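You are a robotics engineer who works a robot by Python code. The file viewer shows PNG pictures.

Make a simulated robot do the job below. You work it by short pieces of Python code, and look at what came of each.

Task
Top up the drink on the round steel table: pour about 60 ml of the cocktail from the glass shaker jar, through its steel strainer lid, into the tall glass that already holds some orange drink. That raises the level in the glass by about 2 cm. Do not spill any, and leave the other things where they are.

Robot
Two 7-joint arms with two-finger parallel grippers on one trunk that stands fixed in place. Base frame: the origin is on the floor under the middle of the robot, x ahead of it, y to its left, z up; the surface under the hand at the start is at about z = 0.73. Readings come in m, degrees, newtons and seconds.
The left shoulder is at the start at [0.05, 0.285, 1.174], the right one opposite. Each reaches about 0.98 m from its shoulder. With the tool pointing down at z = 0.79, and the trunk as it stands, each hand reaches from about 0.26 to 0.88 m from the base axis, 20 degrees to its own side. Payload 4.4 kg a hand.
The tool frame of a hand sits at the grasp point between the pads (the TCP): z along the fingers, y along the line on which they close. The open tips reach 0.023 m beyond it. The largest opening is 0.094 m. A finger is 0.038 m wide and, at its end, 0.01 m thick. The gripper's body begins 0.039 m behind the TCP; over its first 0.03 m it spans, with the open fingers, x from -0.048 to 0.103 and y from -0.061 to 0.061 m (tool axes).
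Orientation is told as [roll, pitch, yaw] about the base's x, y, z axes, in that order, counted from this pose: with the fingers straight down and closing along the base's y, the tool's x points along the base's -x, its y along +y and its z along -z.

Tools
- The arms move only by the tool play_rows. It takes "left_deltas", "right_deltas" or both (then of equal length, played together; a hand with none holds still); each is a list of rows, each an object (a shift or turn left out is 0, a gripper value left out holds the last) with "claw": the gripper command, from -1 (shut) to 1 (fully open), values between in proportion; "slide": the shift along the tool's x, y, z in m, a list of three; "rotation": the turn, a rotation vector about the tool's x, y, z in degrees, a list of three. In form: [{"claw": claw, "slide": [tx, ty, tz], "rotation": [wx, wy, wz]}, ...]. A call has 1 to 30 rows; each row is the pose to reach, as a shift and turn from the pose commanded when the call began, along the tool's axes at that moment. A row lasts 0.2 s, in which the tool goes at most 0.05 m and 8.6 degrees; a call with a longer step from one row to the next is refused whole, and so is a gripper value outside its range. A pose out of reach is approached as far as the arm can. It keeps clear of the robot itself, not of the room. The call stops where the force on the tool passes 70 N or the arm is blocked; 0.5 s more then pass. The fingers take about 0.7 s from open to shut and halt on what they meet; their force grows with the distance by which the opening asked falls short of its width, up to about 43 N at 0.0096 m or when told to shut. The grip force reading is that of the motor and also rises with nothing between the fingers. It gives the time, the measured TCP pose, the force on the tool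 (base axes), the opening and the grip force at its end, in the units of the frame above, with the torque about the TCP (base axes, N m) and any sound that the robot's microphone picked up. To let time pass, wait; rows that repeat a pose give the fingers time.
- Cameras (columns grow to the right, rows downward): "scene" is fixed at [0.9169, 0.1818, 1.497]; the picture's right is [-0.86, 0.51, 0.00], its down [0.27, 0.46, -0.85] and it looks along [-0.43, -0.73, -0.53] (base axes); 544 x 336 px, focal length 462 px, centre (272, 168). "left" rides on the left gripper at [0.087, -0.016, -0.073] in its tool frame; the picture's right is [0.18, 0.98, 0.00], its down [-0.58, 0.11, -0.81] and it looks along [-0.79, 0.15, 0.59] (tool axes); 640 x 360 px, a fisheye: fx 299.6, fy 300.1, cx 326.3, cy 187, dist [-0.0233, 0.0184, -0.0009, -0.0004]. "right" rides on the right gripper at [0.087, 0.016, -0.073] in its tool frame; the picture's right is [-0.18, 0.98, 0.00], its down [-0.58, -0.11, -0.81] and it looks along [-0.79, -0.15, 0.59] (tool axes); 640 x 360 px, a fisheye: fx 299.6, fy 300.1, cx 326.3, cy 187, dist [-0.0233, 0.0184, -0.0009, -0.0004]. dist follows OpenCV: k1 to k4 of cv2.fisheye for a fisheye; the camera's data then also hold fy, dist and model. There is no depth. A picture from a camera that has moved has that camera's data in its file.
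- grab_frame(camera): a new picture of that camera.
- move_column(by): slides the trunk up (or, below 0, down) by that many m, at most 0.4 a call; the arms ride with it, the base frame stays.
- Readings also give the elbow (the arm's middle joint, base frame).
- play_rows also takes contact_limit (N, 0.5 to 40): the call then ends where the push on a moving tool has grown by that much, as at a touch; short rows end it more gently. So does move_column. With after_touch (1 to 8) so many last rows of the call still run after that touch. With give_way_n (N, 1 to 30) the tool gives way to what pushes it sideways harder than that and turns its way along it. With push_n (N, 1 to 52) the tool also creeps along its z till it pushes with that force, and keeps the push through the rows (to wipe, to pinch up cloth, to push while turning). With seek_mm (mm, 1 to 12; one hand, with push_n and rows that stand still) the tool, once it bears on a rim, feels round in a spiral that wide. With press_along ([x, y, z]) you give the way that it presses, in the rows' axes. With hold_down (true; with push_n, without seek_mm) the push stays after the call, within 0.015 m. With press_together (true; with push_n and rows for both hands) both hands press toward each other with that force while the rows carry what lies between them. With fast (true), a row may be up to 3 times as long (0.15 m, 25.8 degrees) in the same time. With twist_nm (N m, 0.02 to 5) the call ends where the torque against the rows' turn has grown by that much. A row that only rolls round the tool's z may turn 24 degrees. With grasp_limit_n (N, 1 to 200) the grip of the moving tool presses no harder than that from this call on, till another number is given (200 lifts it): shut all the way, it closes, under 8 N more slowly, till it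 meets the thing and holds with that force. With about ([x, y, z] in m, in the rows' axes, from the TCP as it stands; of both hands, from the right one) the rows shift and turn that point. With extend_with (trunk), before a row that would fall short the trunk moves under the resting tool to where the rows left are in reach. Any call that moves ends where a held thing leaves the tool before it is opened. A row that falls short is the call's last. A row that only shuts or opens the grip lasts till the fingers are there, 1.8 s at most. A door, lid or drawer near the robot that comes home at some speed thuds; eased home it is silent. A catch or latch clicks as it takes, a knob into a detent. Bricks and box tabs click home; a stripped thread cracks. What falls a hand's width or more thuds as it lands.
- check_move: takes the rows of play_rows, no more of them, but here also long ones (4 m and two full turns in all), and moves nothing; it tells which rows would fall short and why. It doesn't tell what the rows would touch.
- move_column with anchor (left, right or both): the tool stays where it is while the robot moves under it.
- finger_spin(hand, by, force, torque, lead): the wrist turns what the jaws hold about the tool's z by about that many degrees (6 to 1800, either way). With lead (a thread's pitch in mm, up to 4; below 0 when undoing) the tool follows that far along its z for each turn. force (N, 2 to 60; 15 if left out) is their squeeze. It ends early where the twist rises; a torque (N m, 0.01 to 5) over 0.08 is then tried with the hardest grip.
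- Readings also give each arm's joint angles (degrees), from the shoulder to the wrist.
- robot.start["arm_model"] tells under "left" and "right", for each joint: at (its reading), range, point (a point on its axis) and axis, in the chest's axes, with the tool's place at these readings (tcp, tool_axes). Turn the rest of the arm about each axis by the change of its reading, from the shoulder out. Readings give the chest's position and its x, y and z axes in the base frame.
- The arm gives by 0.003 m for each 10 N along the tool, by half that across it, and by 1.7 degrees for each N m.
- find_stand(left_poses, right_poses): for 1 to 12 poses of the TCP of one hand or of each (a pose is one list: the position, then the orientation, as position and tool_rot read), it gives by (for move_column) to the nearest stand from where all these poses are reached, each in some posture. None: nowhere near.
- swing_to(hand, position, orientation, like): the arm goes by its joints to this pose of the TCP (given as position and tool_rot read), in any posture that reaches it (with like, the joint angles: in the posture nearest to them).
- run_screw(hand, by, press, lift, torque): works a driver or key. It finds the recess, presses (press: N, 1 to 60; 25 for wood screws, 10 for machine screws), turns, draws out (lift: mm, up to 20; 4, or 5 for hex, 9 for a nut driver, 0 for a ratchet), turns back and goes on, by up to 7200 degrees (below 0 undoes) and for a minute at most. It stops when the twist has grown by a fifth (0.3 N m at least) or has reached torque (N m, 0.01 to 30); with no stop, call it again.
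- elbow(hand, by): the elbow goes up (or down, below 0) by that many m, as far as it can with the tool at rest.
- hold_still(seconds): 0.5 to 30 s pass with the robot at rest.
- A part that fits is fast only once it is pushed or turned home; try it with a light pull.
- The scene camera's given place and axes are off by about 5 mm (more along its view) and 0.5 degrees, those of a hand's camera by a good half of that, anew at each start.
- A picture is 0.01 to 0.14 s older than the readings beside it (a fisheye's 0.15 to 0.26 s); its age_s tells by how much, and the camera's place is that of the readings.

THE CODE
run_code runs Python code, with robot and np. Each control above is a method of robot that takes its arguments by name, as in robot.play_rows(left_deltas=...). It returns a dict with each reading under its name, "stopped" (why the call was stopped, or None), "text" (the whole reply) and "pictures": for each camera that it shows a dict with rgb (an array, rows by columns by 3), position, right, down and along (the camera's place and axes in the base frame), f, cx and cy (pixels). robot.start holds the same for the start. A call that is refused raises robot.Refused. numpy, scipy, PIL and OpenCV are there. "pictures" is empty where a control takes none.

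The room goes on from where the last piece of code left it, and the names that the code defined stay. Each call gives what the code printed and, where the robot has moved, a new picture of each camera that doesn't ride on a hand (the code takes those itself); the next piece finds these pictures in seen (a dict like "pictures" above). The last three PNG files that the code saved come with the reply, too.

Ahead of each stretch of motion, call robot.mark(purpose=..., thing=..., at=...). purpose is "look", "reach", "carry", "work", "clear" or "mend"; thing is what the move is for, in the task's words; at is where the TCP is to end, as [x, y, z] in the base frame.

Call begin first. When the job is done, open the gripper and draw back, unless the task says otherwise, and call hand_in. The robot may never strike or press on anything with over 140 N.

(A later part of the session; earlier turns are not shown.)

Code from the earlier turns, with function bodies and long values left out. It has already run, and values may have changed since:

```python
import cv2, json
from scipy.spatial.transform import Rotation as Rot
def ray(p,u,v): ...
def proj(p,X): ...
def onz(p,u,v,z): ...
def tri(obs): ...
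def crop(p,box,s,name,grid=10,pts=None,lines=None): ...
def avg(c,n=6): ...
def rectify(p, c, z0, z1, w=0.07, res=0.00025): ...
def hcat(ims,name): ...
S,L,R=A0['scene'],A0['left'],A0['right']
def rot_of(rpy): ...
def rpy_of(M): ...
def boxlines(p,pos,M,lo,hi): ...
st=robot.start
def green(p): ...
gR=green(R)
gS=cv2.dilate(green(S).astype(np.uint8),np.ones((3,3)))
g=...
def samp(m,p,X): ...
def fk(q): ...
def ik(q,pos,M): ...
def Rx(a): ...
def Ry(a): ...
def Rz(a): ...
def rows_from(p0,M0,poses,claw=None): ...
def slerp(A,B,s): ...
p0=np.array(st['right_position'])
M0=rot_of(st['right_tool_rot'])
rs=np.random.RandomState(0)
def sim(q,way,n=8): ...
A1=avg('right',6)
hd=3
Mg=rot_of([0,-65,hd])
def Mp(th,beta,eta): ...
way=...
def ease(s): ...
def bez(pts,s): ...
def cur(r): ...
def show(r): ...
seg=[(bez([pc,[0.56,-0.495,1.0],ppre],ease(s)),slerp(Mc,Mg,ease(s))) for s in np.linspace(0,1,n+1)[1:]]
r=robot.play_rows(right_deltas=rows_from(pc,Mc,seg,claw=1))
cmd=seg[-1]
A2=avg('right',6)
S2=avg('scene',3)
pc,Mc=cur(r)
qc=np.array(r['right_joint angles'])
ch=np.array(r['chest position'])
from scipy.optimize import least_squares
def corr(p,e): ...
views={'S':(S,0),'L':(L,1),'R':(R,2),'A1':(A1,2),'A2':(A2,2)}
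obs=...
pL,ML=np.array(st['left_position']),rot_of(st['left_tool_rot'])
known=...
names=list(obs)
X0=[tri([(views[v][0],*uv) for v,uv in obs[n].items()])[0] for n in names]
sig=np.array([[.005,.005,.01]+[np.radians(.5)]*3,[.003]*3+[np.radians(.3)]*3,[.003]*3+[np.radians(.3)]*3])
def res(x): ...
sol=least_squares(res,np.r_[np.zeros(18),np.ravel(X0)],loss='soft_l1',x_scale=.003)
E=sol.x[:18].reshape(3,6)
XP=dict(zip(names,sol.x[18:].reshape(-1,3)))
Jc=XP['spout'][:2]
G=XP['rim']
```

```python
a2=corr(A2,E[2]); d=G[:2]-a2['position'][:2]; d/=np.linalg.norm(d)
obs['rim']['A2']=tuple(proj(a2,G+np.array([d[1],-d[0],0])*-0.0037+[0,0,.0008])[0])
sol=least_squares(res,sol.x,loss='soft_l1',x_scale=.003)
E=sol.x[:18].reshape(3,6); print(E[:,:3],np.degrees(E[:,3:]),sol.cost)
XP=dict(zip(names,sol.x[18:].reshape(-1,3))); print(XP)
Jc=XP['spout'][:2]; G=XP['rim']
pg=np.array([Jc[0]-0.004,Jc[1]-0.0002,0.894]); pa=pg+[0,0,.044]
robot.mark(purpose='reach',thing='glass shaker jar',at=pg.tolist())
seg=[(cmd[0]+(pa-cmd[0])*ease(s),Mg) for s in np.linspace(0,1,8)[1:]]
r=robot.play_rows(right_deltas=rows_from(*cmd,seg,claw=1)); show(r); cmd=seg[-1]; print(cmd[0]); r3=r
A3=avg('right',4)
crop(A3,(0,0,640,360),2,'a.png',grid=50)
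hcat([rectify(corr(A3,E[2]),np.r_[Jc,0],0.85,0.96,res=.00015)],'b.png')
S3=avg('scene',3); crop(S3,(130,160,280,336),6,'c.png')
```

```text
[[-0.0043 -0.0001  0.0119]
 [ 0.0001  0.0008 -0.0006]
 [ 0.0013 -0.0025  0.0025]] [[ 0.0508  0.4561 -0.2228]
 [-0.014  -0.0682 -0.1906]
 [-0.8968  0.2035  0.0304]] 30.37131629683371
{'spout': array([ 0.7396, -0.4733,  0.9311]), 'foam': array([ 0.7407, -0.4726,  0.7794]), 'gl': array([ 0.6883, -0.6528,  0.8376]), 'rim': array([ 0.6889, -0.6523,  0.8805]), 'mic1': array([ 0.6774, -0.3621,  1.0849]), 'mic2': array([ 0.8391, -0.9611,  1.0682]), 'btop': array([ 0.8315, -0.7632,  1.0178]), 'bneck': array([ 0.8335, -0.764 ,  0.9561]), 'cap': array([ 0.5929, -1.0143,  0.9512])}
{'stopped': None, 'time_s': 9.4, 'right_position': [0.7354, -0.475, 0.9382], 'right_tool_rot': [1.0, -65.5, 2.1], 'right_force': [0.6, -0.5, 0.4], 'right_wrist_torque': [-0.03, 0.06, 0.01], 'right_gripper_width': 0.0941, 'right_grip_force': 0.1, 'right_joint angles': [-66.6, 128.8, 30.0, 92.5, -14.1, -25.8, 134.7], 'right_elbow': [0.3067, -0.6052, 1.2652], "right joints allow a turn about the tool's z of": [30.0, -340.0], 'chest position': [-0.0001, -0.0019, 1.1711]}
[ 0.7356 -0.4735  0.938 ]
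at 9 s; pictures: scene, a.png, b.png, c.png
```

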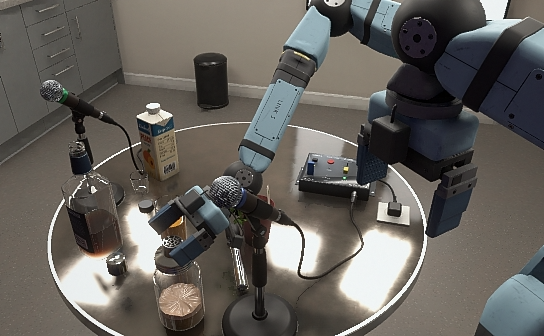

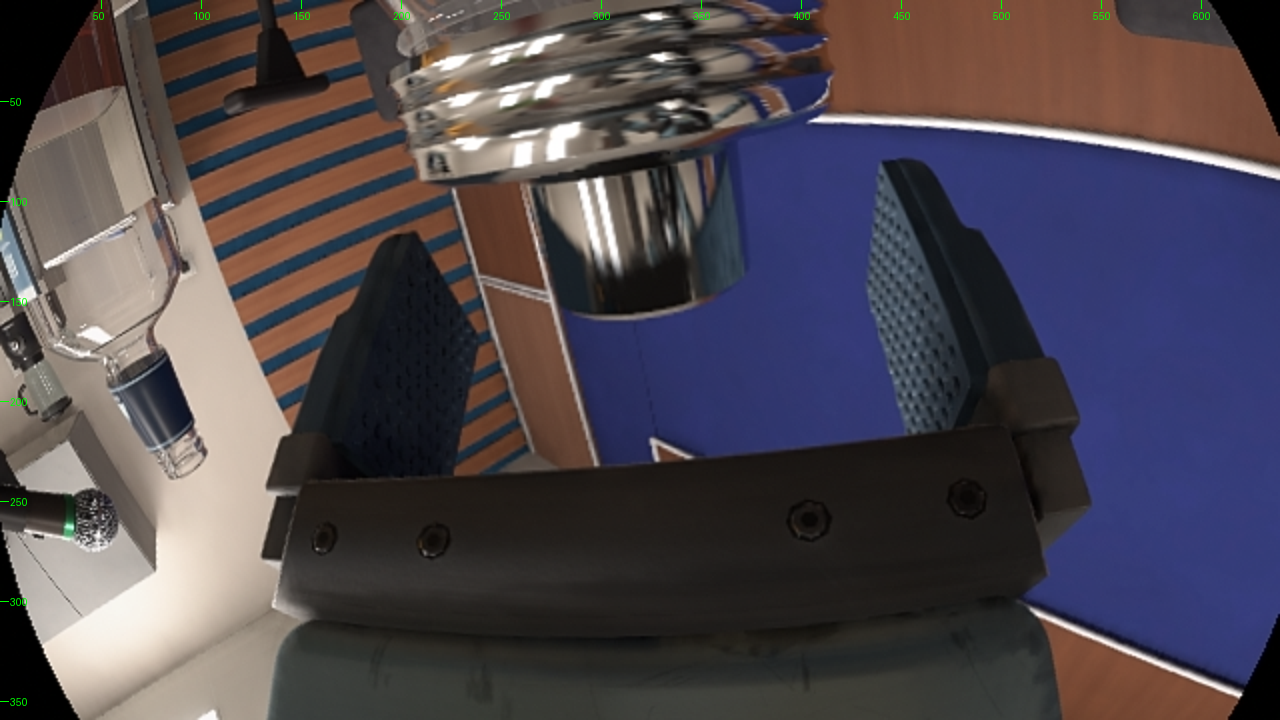

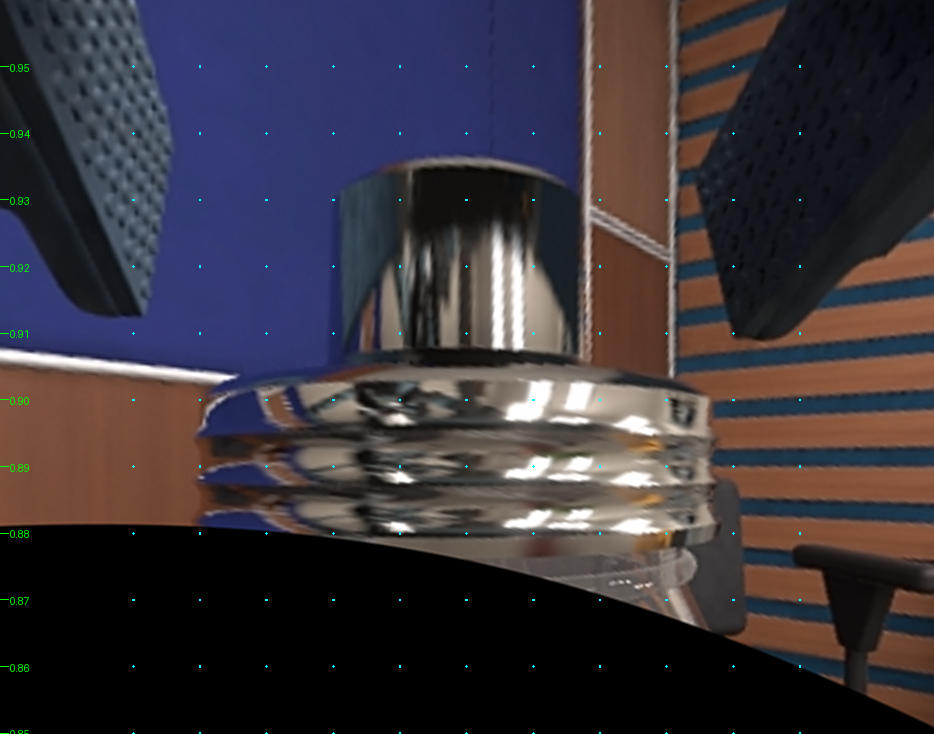

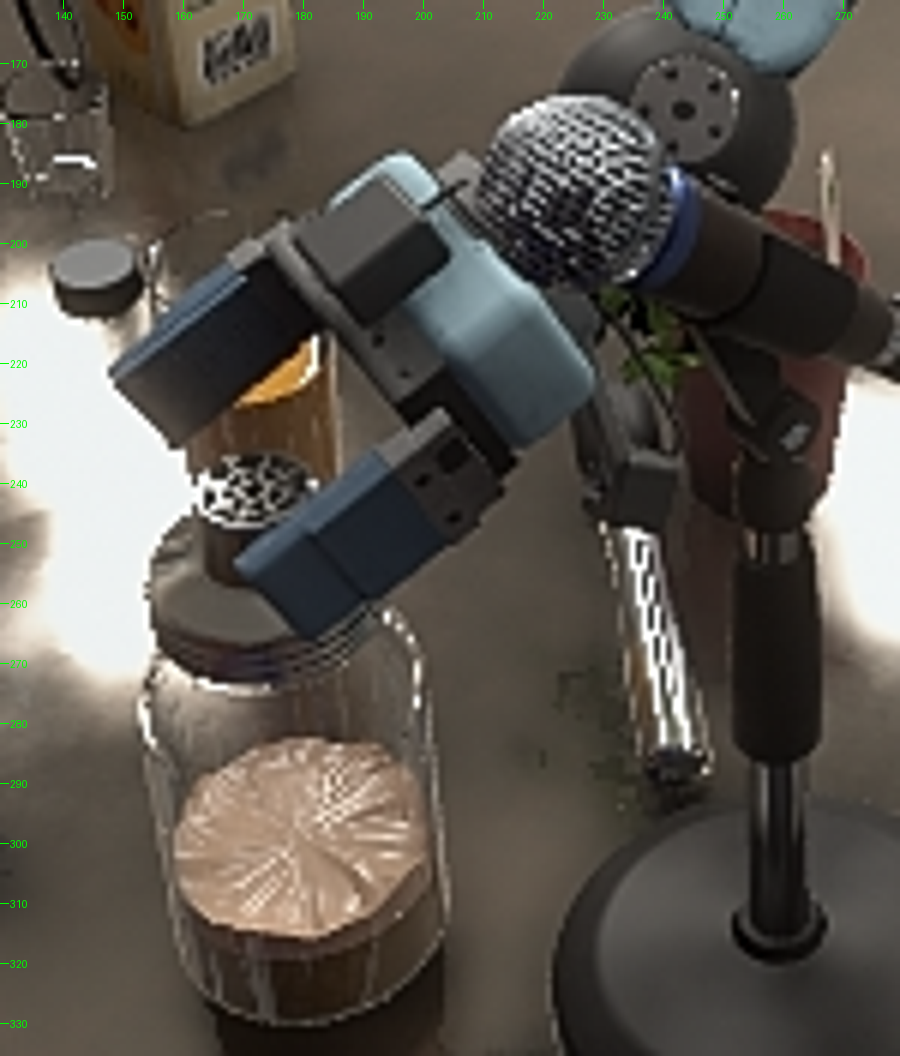

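```python
r=robot.move_column(by=-0.046,contact_limit=8); show(r); r4=r
A4=avg('right',4)
crop(A4,(0,0,640,360),2,'a.png',grid=50)
hcat([rectify(corr(A4,E[2]),np.r_[Jc,0],0.82,0.96,res=.00015)],'b.png')
S4=avg('scene',3); crop(S4,(130,160,280,336),6,'c.png')
```

```text
{'stopped': None, 'time_s': 12.7, 'right_position': [0.7353, -0.4749, 0.8941], 'right_tool_rot': [0.9, -65.5, 2.1], 'right_force': [-0.5, -0.7, 0.0], 'right_wrist_torque': [-0.01, -0.03, 0.0], 'right_gripper_width': 0.0941, 'right_grip_force': 0.1, 'right_joint angles': [-66.5, 128.9, 29.8, 92.5, -14.4, -25.8, 135.0], 'right_elbow': [0.3051, -0.6052, 1.2171], 'chest position': [0.0006, -0.0003, 1.1248]}
at 13 s; pictures: scene, a.png, b.png, c.png
```

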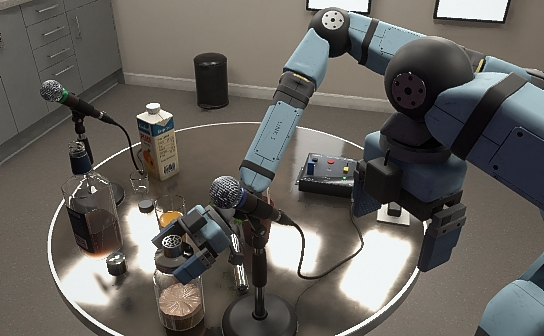

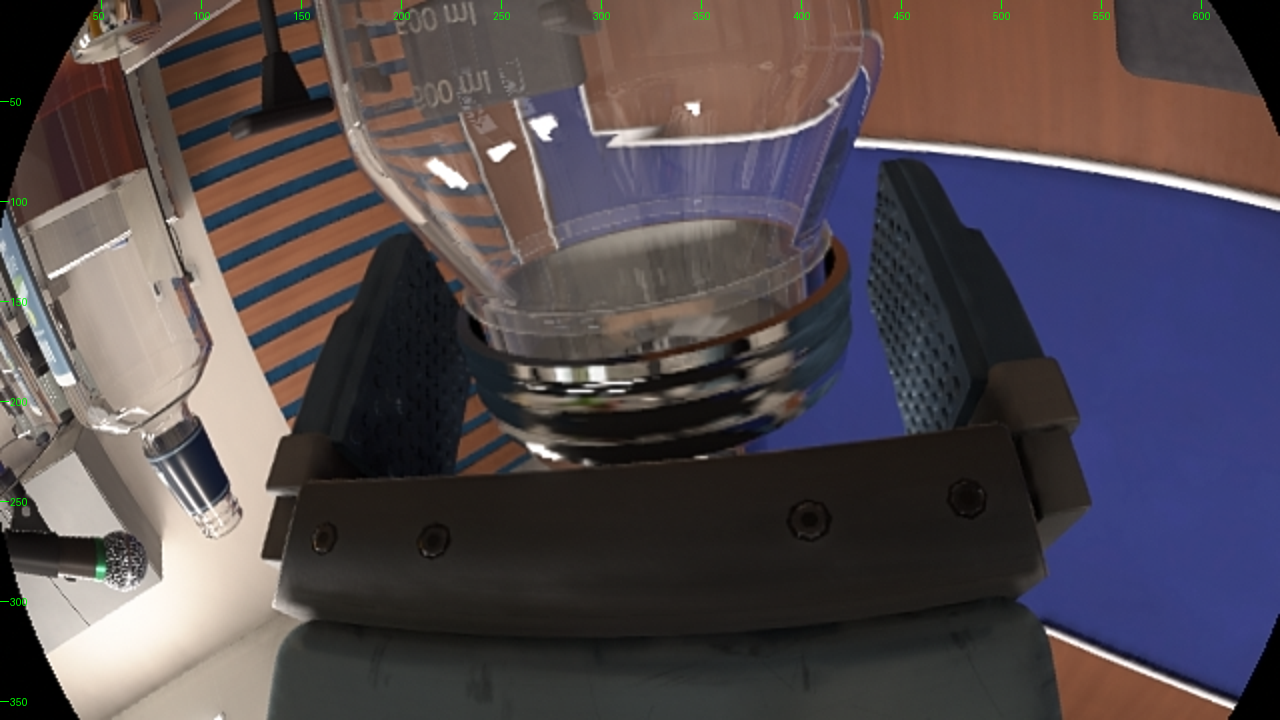

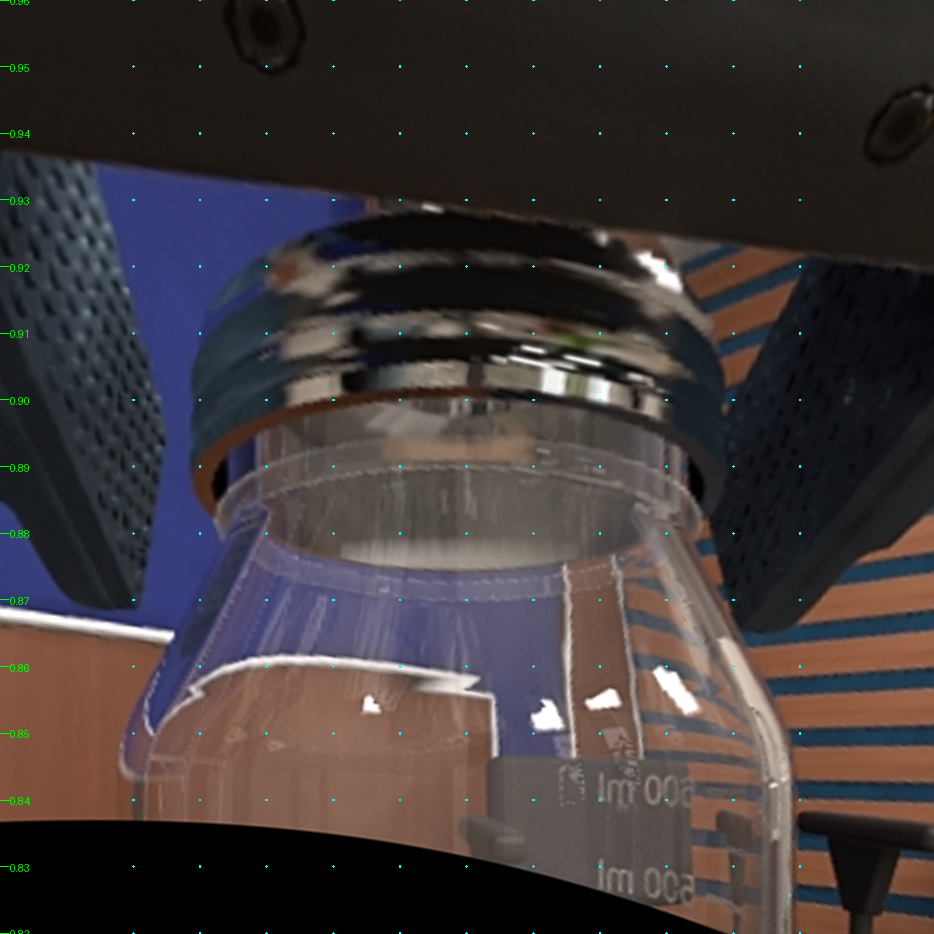

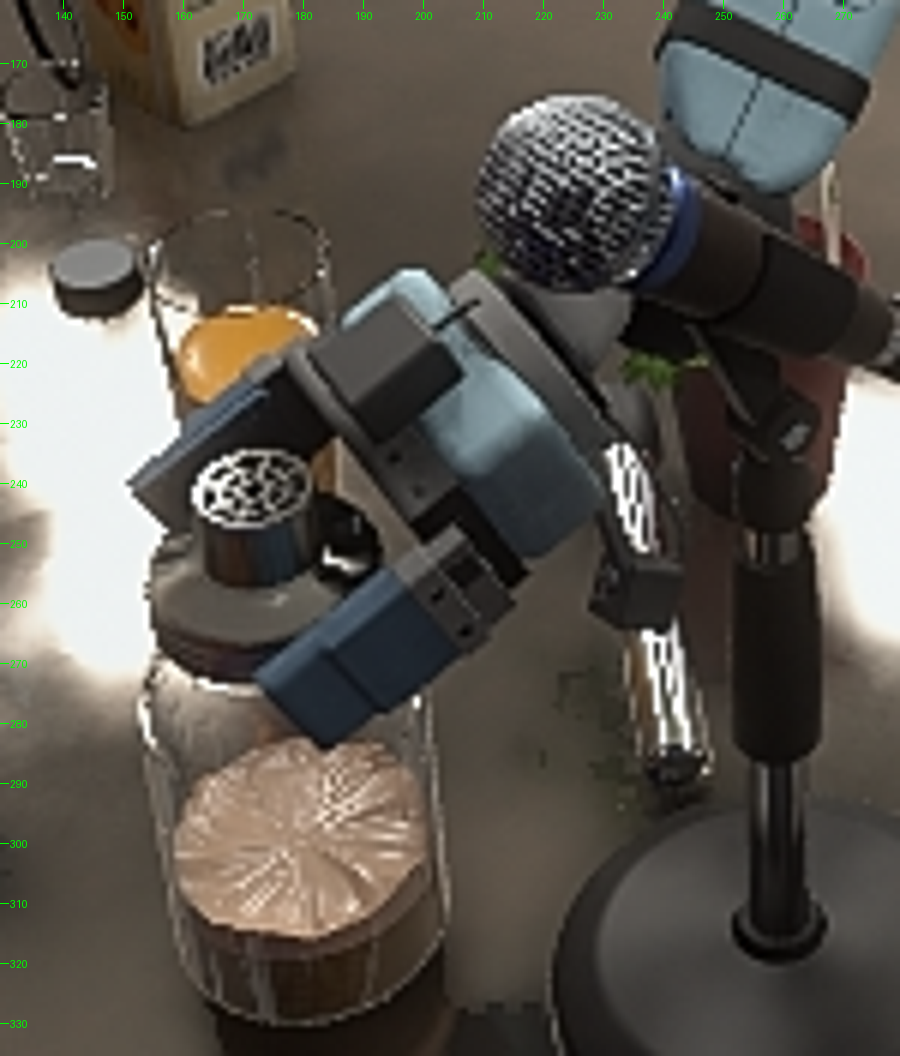

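```python
L4=avg('left',6)
r=robot.play_rows(right_deltas=[{'claw':0.7},{'claw':0.5},{'claw':-1}]); show(r); r5=r
A5=avg('right',4)
crop(A5,(0,0,640,360),2,'a.png',grid=50)
crop(L4,(0,0,200,200),5,'b.png')
S5=avg('scene',3); crop(S5,(130,160,280,336),6,'c.png')
```

```text
{'stopped': None, 'time_s': 13.8, 'right_position': [0.7347, -0.4738, 0.893], 'right_tool_rot': [0.3, -65.6, 2.6], 'right_force': [-0.1, 1.0, -0.3], 'right_mean force': [-0.12, 0.56, 0.12], 'right_wrist_torque': [-0.06, -0.01, 0.02], 'right_gripper_width': 0.0719, 'right_grip_force': 41.5, 'right_joint angles': [-66.6, 129.0, 29.8, 92.5, -14.3, -26.0, 134.9], 'right_elbow': [0.3058, -0.6034, 1.2193], "right joints allow a turn about the tool's z of": [30.0, -340.0], 'chest position': [0.0006, -0.0002, 1.1248]}
at 14 s; pictures: scene, a.png, b.png, c.png
```

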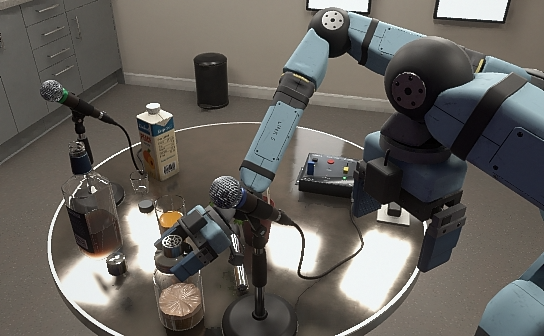

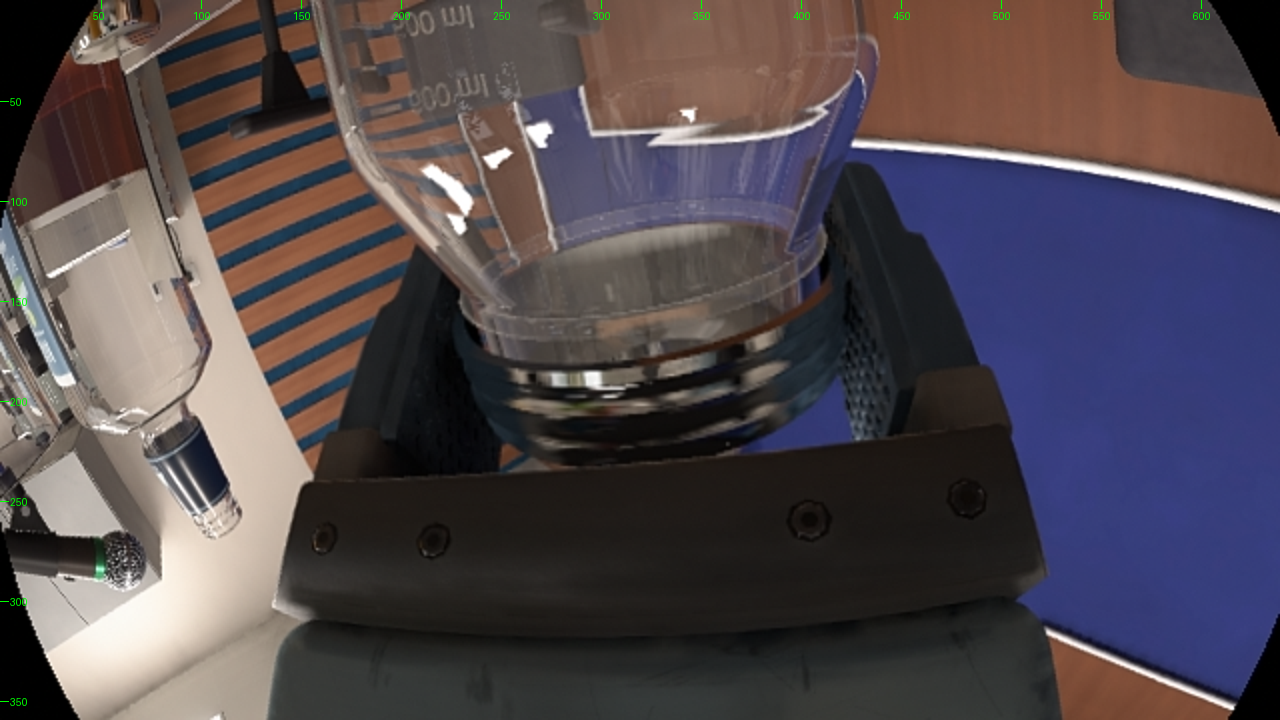

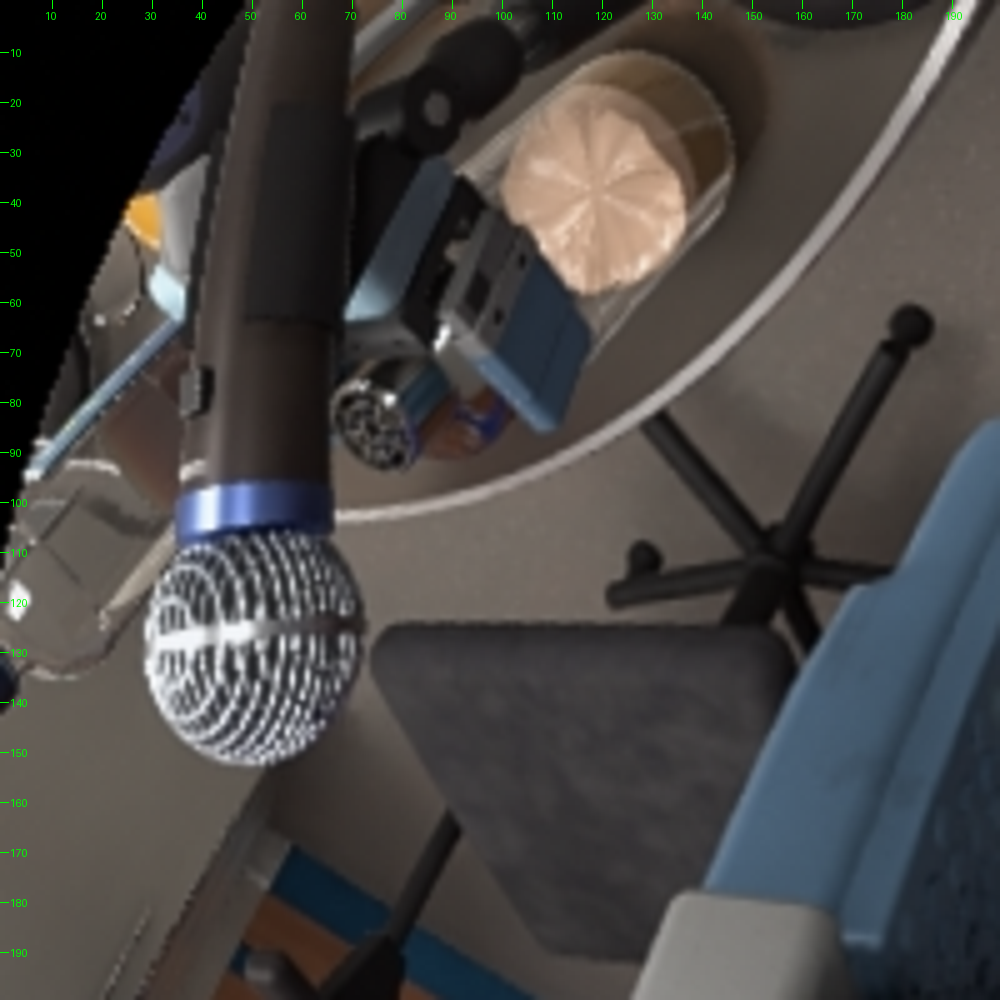

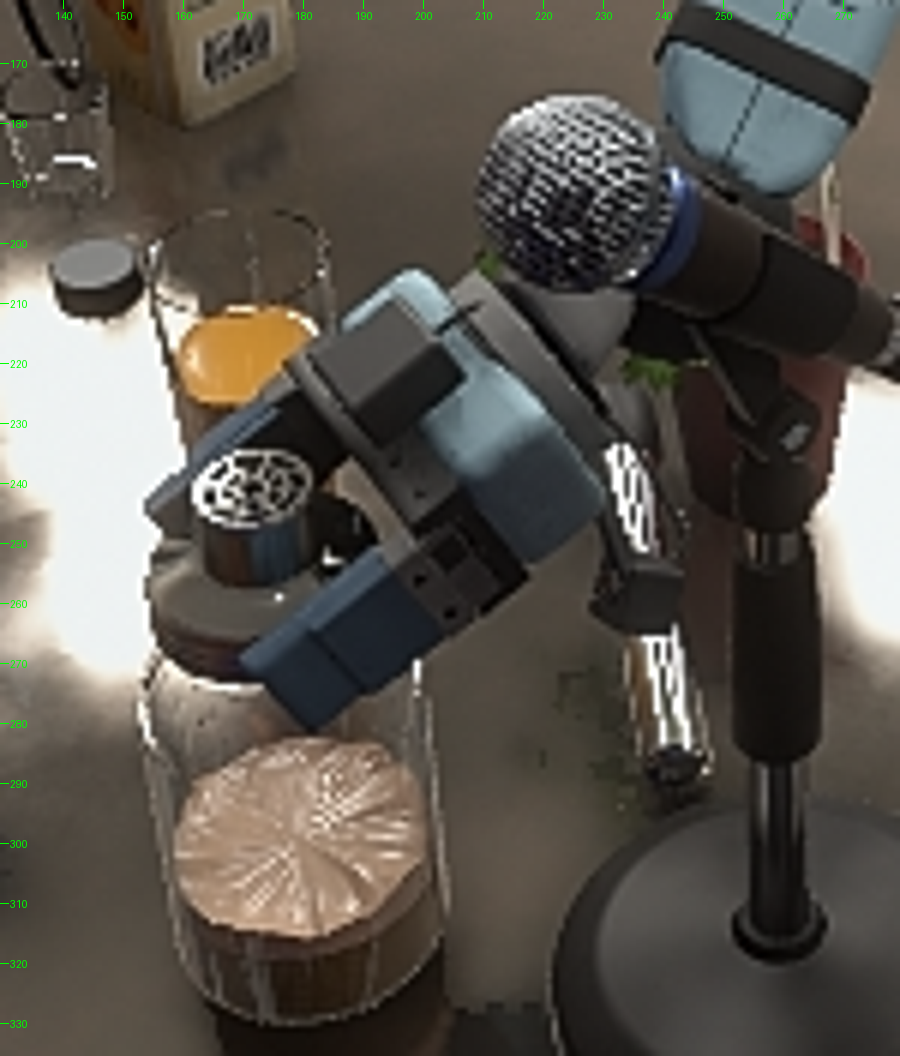

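```python
pG,MG=cur(r5)            # measured grasp pose
cmd=(pa+[0,0,-.046],Mg); cmdG=cmd
zt=0.733; Jx=np.array([0.739,-0.4735])
def jar_local(X): return (np.atleast_2d(X)-pG)@MG     # world at rest -> tool
ax_t=MG.T@[0,0,1]; top_t=jar_local(np.r_[Jx,0.930])[0]
prof_z=[.005,.112,.143,.166,.173,.197]; prof_r=[.044,.044,.029,.029,.0185,.0185]
gg=np.stack(np.meshgrid(np.arange(-.044,.044,.0005),np.arange(.005,.197,.0005),indexing='ij'),-1).reshape(-1,2)
wv=2*np.sqrt(np.maximum(np.interp(gg[:,1],prof_z,prof_r)**2-gg[:,0]**2,0))*.0005**2*1e6
def Vret(th,rl=.0175):
    t=np.radians(th); return wv[(gg[:,1]-.197)*np.cos(t)-(gg[:,0]-rl)*np.sin(t)<0].sum()
print([(t,round(Vret(t))) for t in range(76,114,2)])
ang=np.linspace(0,2*np.pi,32,endpoint=False)
def cyl(c,zs,rs): return np.concatenate([np.c_[c[0]+r_*np.cos(ang),c[1]+r_*np.sin(ang),np.full(32,z)] for z,r_ in zip(zs,rs)])
zs=np.linspace(0,.197,40)
jar_pts=jar_local(np.r_[cyl(Jx,zs+zt,np.interp(zs,[0,.112,.143,.147,.17,.174,.197],[.0475,.0475,.034,.037,.037,.019,.019])),cyl(Jx,[zt]*3,[.01,.022,.035])])
def box(lo,hi,st=.006): return np.stack(np.meshgrid(*[np.linspace(a,b,int((b-a)/st)+2) for a,b in zip(lo,hi)],indexing='ij'),-1).reshape(-1,3)
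sph=rs.randn(400,3); sph/=np.linalg.norm(sph,axis=1)[:,None]
hand_pts=np.r_[box((-.028,-.053,-.095),(.028,.053,-.039)),box((-.019,.036,-.039),(.019,.05,.023)),box((-.019,-.05,-.039),(.019,-.036,.023)),box((-.048,-.015,-.08),(-.028,.015,-.04)),box((.075,-.003,-.12),(.108,.035,-.058)),sph*.041+[0,0,-.162],cyl((0,0),[-.1,-.11,-.12],[.036]*3)]
from scipy.spatial import cKDTree
Rc,A1c,Sc=corr(R,E[2]),corr(A1,E[2]),corr(S,E[0])
gA=green(A1); gA[:,320:]=0; gA[100:]=0
plant=g[samp(cv2.dilate(gR.astype(np.uint8),np.ones((3,3))),Rc,g)&samp(gS,Sc,g)&samp(gA,A1c,g)]
print('plant',plant.min(0),plant.max(0))
m1=XP['mic1']; mt=tri([(Sc,293,223),(A1c,494,60)])[0]
OB={'glass':cyl(G,np.linspace(zt,.882,20),[.034]*20),'bottle':cyl(XP['bneck'],np.linspace(zt,1.02,30),np.interp(np.linspace(zt,1.02,30),[.73,.93,.955,1.02],[.052,.052,.022,.018])),'plant':plant,
'mic':np.concatenate([sph*.026+m1]+[sph[:80]*(.02-.012*s)+m1+(mt-m1)*s for s in np.linspace(0,1,25)]+[cyl((.617,-.373),np.linspace(.75,1.02,30),[.016]*30)]),'mic2':cyl((.79,-.965),np.linspace(.75,1.05,30),[.02]*30)}
OT={k:cKDTree(v) for k,v in OB.items()}
def clear(p,M,jar=True):
    X=p+(np.r_[jar_pts,hand_pts] if jar else hand_pts)@M.T
    return {k:round(float(t.query(X)[0].min()),3) for k,t in OT.items()}
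def Mp(th,beta,eta): return Rz(eta)@Rx(-th)@Rz(beta-hd)@MG
def pour_pose(th,beta,eta,back,h,side=0):
    M=Mp(th,beta,eta); d=Rz(eta)@[0,1,0]; low=Rz(eta)@Rx(-th)@[0,1,0]
    lip=np.r_[G[:2],0.882]-back*d+[0,0,h]+Rz(eta)@[side,0,0]
    return lip-0.019*low-M@top_t,M
for beta in (10,15,20,25):
  for eta in (4,8):
    print(beta,eta,[(th,clear(*pour_pose(th,beta,eta,.012,h))) for th,h in((85,.045),(100,.035))])
```

```text
[(76, 572), (78, 520), (80, 466), (82, 412), (84, 358), (86, 305), (88, 253), (90, 206), (92, 156), (94, 112), (96, 73), (98, 41), (100, 21), (102, 9), (104, 3), (106, 0), (108, 0), (110, 0), (112, 0)]
plant [ 0.496 -0.672  0.8  ] [ 0.628 -0.532  0.932]
10 4 [(85, {'glass': 0.01, 'bottle': 0.038, 'plant': 0.021, 'mic': 0.211, 'mic2': 0.093}), (100, {'glass': 0.008, 'bottle': 0.041, 'plant': 0.003, 'mic': 0.198, 'mic2': 0.098})]
10 8 [(85, {'glass': 0.01, 'bottle': 0.03, 'plant': 0.024, 'mic': 0.221, 'mic2': 0.093}), (100, {'glass': 0.008, 'bottle': 0.034, 'plant': 0.006, 'mic': 0.209, 'mic2': 0.098})]
15 4 [(85, {'glass': 0.009, 'bottle': 0.038, 'plant': 0.024, 'mic': 0.213, 'mic2': 0.093}), (100, {'glass': 0.01, 'bottle': 0.042, 'plant': 0.012, 'mic': 0.197, 'mic2': 0.099})]
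15 8 [(85, {'glass': 0.009, 'bottle': 0.03, 'plant': 0.028, 'mic': 0.223, 'mic2': 0.093}), (100, {'glass': 0.01, 'bottle': 0.034, 'plant': 0.014, 'mic': 0.207, 'mic2': 0.098})]
20 4 [(85, {'glass': 0.008, 'bottle': 0.038, 'plant': 0.028, 'mic': 0.216, 'mic2': 0.093}), (100, {'glass': 0.01, 'bottle': 0.041, 'plant': 0.018, 'mic': 0.195, 'mic2': 0.098})]
20 8 [(85, {'glass': 0.008, 'bottle': 0.03, 'plant': 0.032, 'mic': 0.226, 'mic2': 0.093}), (100, {'glass': 0.011, 'bottle': 0.034, 'plant': 0.023, 'mic': 0.206, 'mic2': 0.098})]
25 4 [(85, {'glass': 0.008, 'bottle': 0.038, 'plant': 0.033, 'mic': 0.218, 'mic2': 0.093}), (100, {'glass': 0.012, 'bottle': 0.042, 'plant': 0.022, 'mic': 0.194, 'mic2': 0.099})]
25 8 [(85, {'glass': 0.007, 'bottle': 0.03, 'plant': 0.037, 'mic': 0.228, 'mic2': 0.093}), (100, {'glass': 0.011, 'bottle': 0.034, 'plant': 0.026, 'mic': 0.204, 'mic2': 0.098})]
at 14 s; pictures: none, as the robot has not moved
```

```python
pl=np.array([0.728,-0.505,1.025])
pp,Mpp=pour_pose(80,20,7,.008,.068)
def carry(s): 
    e=ease(s); return bez([pl,[0.715,-0.58,1.085],[pp[0],pp[1],1.04],pp],e), Mp(80*e,hd+(20-hd)*e,7*e)
for s in np.linspace(0,1,16): p,M=carry(s); print(p,clear(p,M))
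lift=[(bez([pG,pG+[0,0,.07],pl],ease(s)),MG) for s in np.linspace(0,1,12)[1:]]
print([clear(*x) for x in lift[::2]])
print(robot.check_move(right_deltas=rows_from(*cmd,lift+[carry(s) for s in np.linspace(0,1,12)[1:]]+[pour_pose(90,20,7,.006,.043),pour_pose(102,20,7,.006,.038)]))['text'])
robot.mark(purpose='carry',thing='glass shaker jar',at=pp.tolist())
r=robot.play_rows(right_deltas=rows_from(*cmd,lift)); show(r); cmd=lift[-1]; r6=r
A6=avg('right',2); crop(A6,(0,0,640,360),2,'a.png',grid=50)
S6=avg('scene',6); crop(S6,(120,130,280,336),5,'c.png')
```

```text
[ 0.728 -0.505  1.025] {'glass': 0.073, 'bottle': 0.179, 'plant': 0.058, 'mic': 0.067, 'mic2': 0.393}
[ 0.7276 -0.5075  1.0269] {'glass': 0.068, 'bottle': 0.175, 'plant': 0.057, 'mic': 0.069, 'mic2': 0.391}
[ 0.7263 -0.515   1.0322] {'glass': 0.054, 'bottle': 0.162, 'plant': 0.057, 'mic': 0.075, 'mic2': 0.378}
[ 0.724  -0.5276  1.0394] {'glass': 0.03, 'bottle': 0.141, 'plant': 0.057, 'mic': 0.085, 'mic2': 0.354}
[ 0.7208 -0.5452  1.0465] {'glass': 0.017, 'bottle': 0.114, 'plant': 0.053, 'mic': 0.1, 'mic2': 0.323}
[ 0.7167 -0.5672  1.0515] {'glass': 0.016, 'bottle': 0.083, 'plant': 0.062, 'mic': 0.12, 'mic2': 0.286}
[ 0.712  -0.5922  1.0526] {'glass': 0.008, 'bottle': 0.054, 'plant': 0.072, 'mic': 0.144, 'mic2': 0.246}
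[ 0.707  -0.6182  1.0491] {'glass': 0.009, 'bottle': 0.033, 'plant': 0.079, 'mic': 0.17, 'mic2': 0.206}
[ 0.7022 -0.6429  1.0408] {'glass': 0.033, 'bottle': 0.022, 'plant': 0.097, 'mic': 0.192, 'mic2': 0.17}
[ 0.698  -0.6641  1.0286] {'glass': 0.055, 'bottle': 0.025, 'plant': 0.1, 'mic': 0.211, 'mic2': 0.141}
[ 0.6948 -0.6804  1.0139] {'glass': 0.063, 'bottle': 0.031, 'plant': 0.094, 'mic': 0.226, 'mic2': 0.12}
[ 0.6926 -0.6913  0.9987] {'glass': 0.059, 'bottle': 0.035, 'plant': 0.083, 'mic': 0.237, 'mic2': 0.106}
[ 0.6914 -0.6973  0.9847] {'glass': 0.048, 'bottle': 0.035, 'plant': 0.07, 'mic': 0.237, 'mic2': 0.099}
[ 0.6909 -0.6997  0.9735] {'glass': 0.037, 'bottle': 0.034, 'plant': 0.058, 'mic': 0.234, 'mic2': 0.096}
[ 0.6908 -0.7004  0.9663] {'glass': 0.03, 'bottle': 0.034, 'plant': 0.051, 'mic': 0.231, 'mic2': 0.095}
[ 0.6908 -0.7004  0.9638] {'glass': 0.027, 'bottle': 0.034, 'plant': 0.048, 'mic': 0.23, 'mic2': 0.095}
[{'glass': 0.089, 'bottle': 0.199, 'plant': 0.039, 'mic': 0.04, 'mic2': 0.423}, {'glass': 0.092, 'bottle': 0.198, 'plant': 0.05, 'mic': 0.041, 'mic2': 0.422}, {'glass': 0.099, 'bottle': 0.197, 'plant': 0.054, 'mic': 0.045, 'mic2': 0.418}, {'glass': 0.089, 'bottle': 0.192, 'plant': 0.048, 'mic': 0.054, 'mic2': 0.408}, {'glass': 0.078, 'bottle': 0.183, 'plant': 0.054, 'mic': 0.064, 'mic2': 0.397}, {'glass': 0.073, 'bottle': 0.179, 'plant': 0.058, 'mic': 0.067, 'mic2': 0.393}]
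every row is in reach
{'stopped': None, 'time_s': 16.9, 'right_position': [0.7264, -0.508, 1.0256], 'right_tool_rot': [0.6, -66.0, 2.1], 'right_force': [0.4, -0.1, -6.0], 'right_wrist_torque': [0.0, 0.06, 0.02], 'right_gripper_width': 0.0719, 'right_grip_force': 42.0, 'right_joint angles': [-44.2, 129.0, 17.1, 96.4, -2.0, -16.8, 128.0], 'right_elbow': [0.2497, -0.6102, 1.3033], "right joints allow a turn about the tool's z of": [100.0, -350.0], 'chest position': [0.0005, -0.0003, 1.1263]}
at 17 s; pictures: scene, a.png, c.png
```

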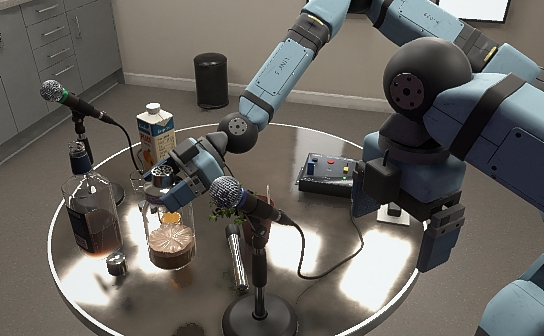

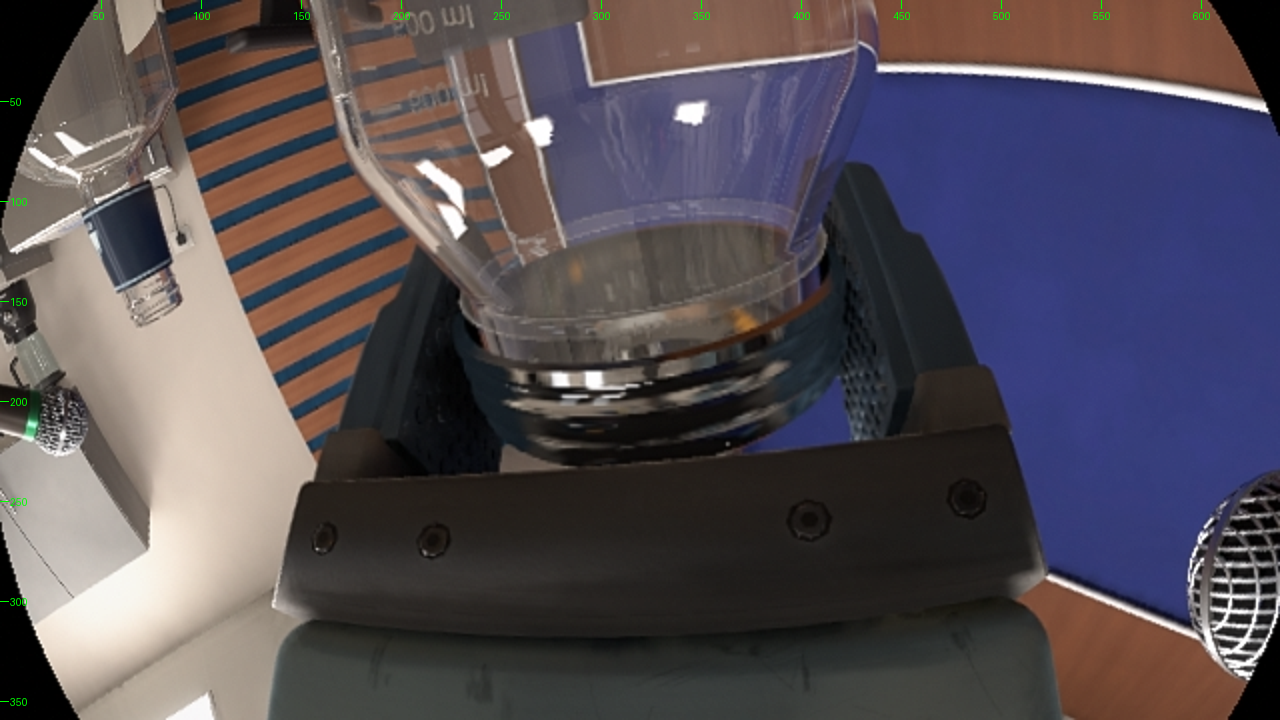

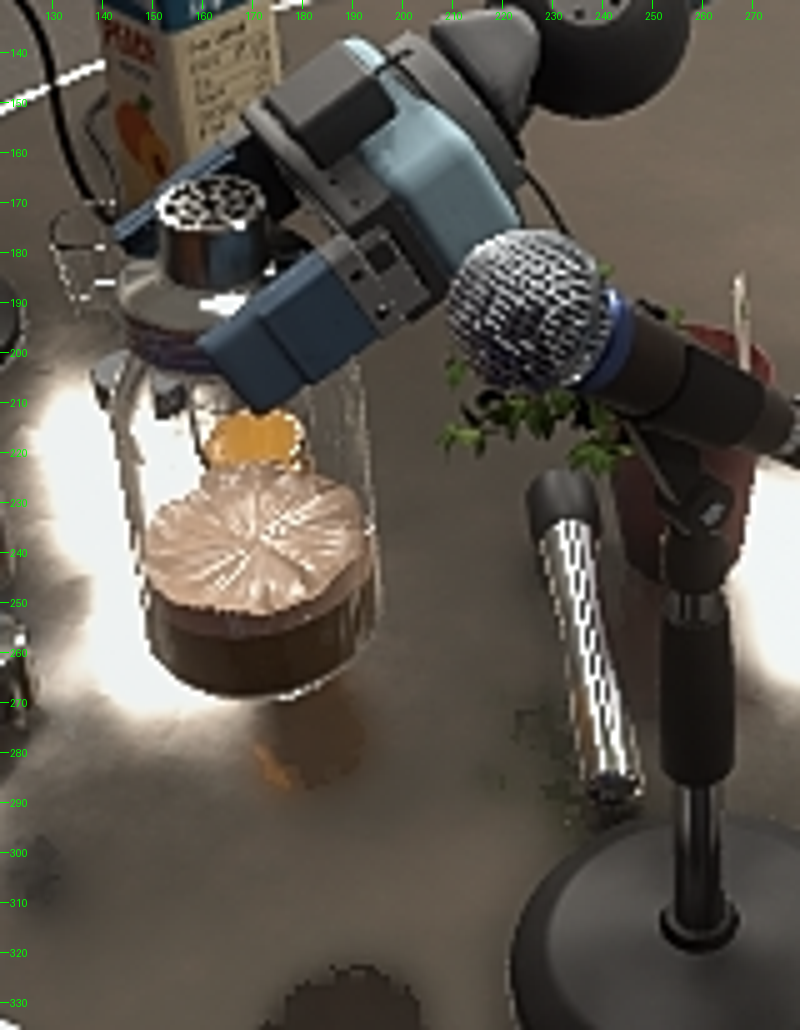

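```python
def carry(s): 
    e=ease(s); return bez([pl,[0.706,-0.545,1.13],[0.686,pp[1],1.08],pp],e), Mp(80*e,hd+(20-hd)*e,7*e)
seg=[carry(s) for s in np.linspace(0,1,25)[1:]]
cl=[clear(*x) for x in seg]; mn={k:min(c[k] for c in cl) for k in cl[0]}; print(mn)
ck=robot.check_move(right_deltas=rows_from(*cmd,seg+[pour_pose(90,20,7,.006,.043),pour_pose(102,20,7,.006,.038)]))['text']; print(ck)
assert min(mn.values())>0.024 and 'every' in ck
r=robot.play_rows(right_deltas=rows_from(*cmd,seg)); show(r); cmd=seg[-1]; r7=r
def jstate(r):
    p,M=cur(r); a=M@ax_t; low=np.array([0,0,-1.])+a*a[2]; low/=np.linalg.norm(low)
    return round(float(np.degrees(np.arccos(a[2]))),2), p+M@top_t+.019*low-np.r_[G[:2],.882]
print(jstate(r))
def overlay(pic,r):
    p,M=cur(r); Ls=[]
    for z,rr in ((.197,.019),(.170,.0365),(.112,.0475),(0.004,.0475)):
        X=p+jar_local(cyl(Jx,[z+zt],[rr]))@M.T; Ls.append(proj(pic,X))
    Ls.append(proj(pic,cyl(G,[.881],[.033])))
    return np.concatenate(Ls)
A7=avg('right',3); crop(A7,(0,0,640,360),2,'a.png',grid=50,pts=overlay(corr(A7,E[2]),r))
S7=avg('scene',6); crop(S7,(110,110,250,270),7,'c.png',pts=overlay(Sc,r))
L7=avg('left',6); crop(L7,(0,0,100,130),7,'b.png',pts=overlay(corr(L7,E[1]),r))
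```

```text
{'glass': 0.027, 'bottle': 0.034, 'plant': 0.048, 'mic': 0.067, 'mic2': 0.095}
every row is in reach
{'stopped': None, 'time_s': 22.3, 'right_position': [0.6887, -0.7005, 0.9632], 'right_tool_rot': [-68.2, -1.6, 74.1], 'right_force': [0.8, 0.7, -6.7], 'right_wrist_torque': [0.51, 0.06, -0.03], 'right_gripper_width': 0.072, 'right_grip_force': 41.7, 'right_joint angles': [-46.2, 133.3, -6.8, 85.7, -30.3, -26.0, 86.2], 'right_elbow': [0.2699, -0.5945, 1.3079], "right joints allow a turn about the tool's z of": [170.0, -280.0], 'chest position': [0.0003, -0.0021, 1.1251]}
(79.82, array([-0.0012, -0.008 ,  0.0676]))
at 22 s; pictures: scene, a.png, c.png, b.png
```

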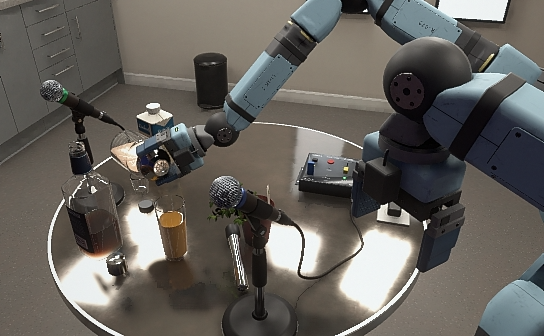

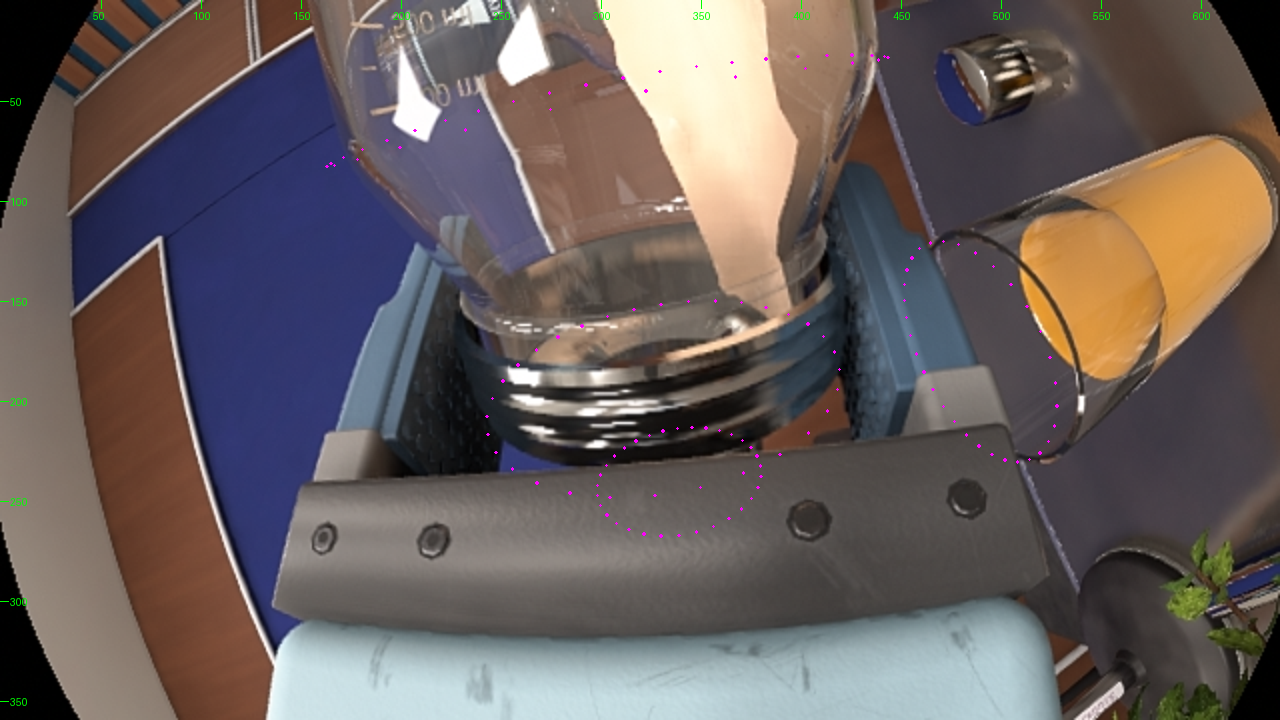

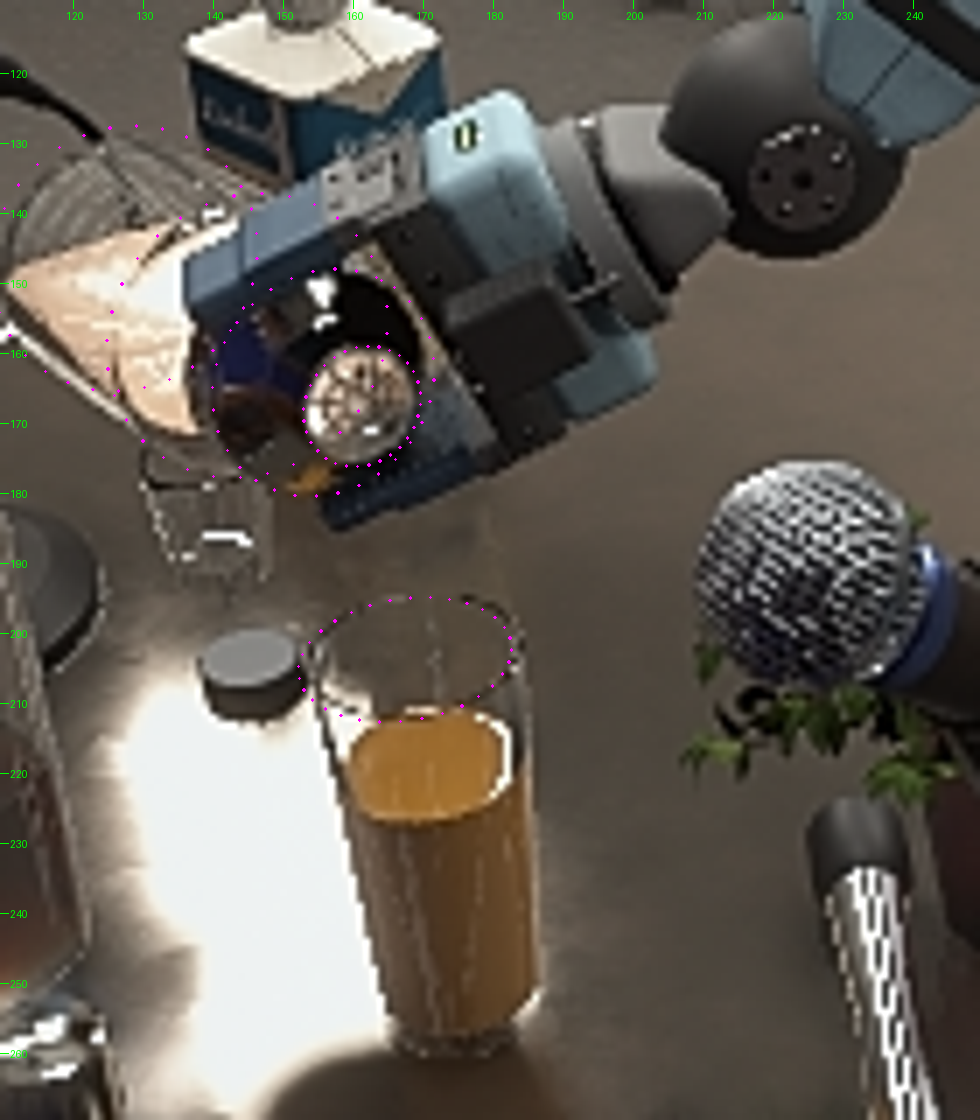

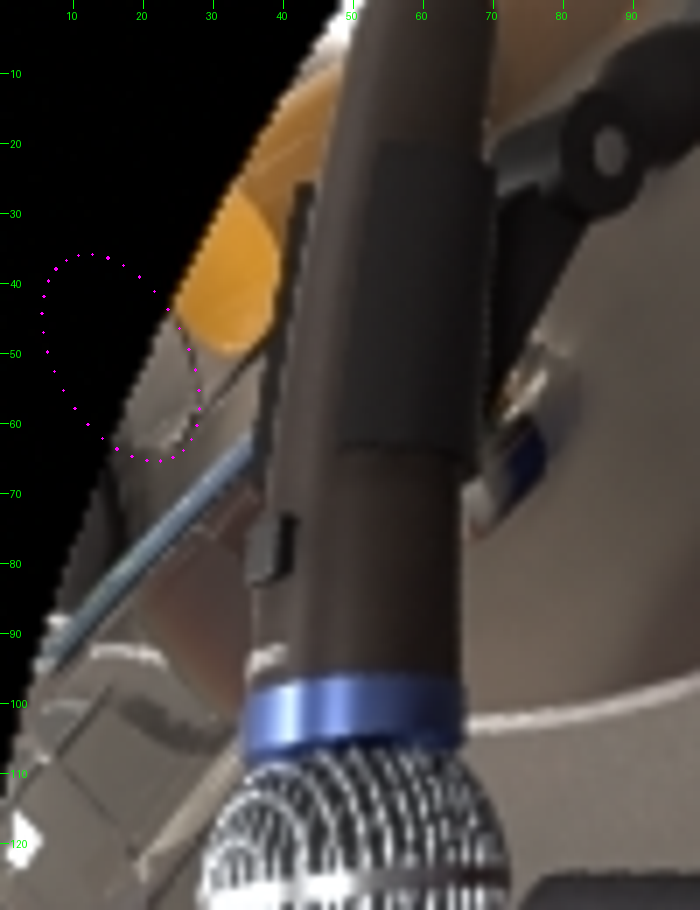

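```python
crop(A7,(450,55,640,240),6,'a.png')
crop(S7,(145,185,195,235),20,'b.png',grid=5)
```

```text
at 22 s; pictures: a.png, b.png
```

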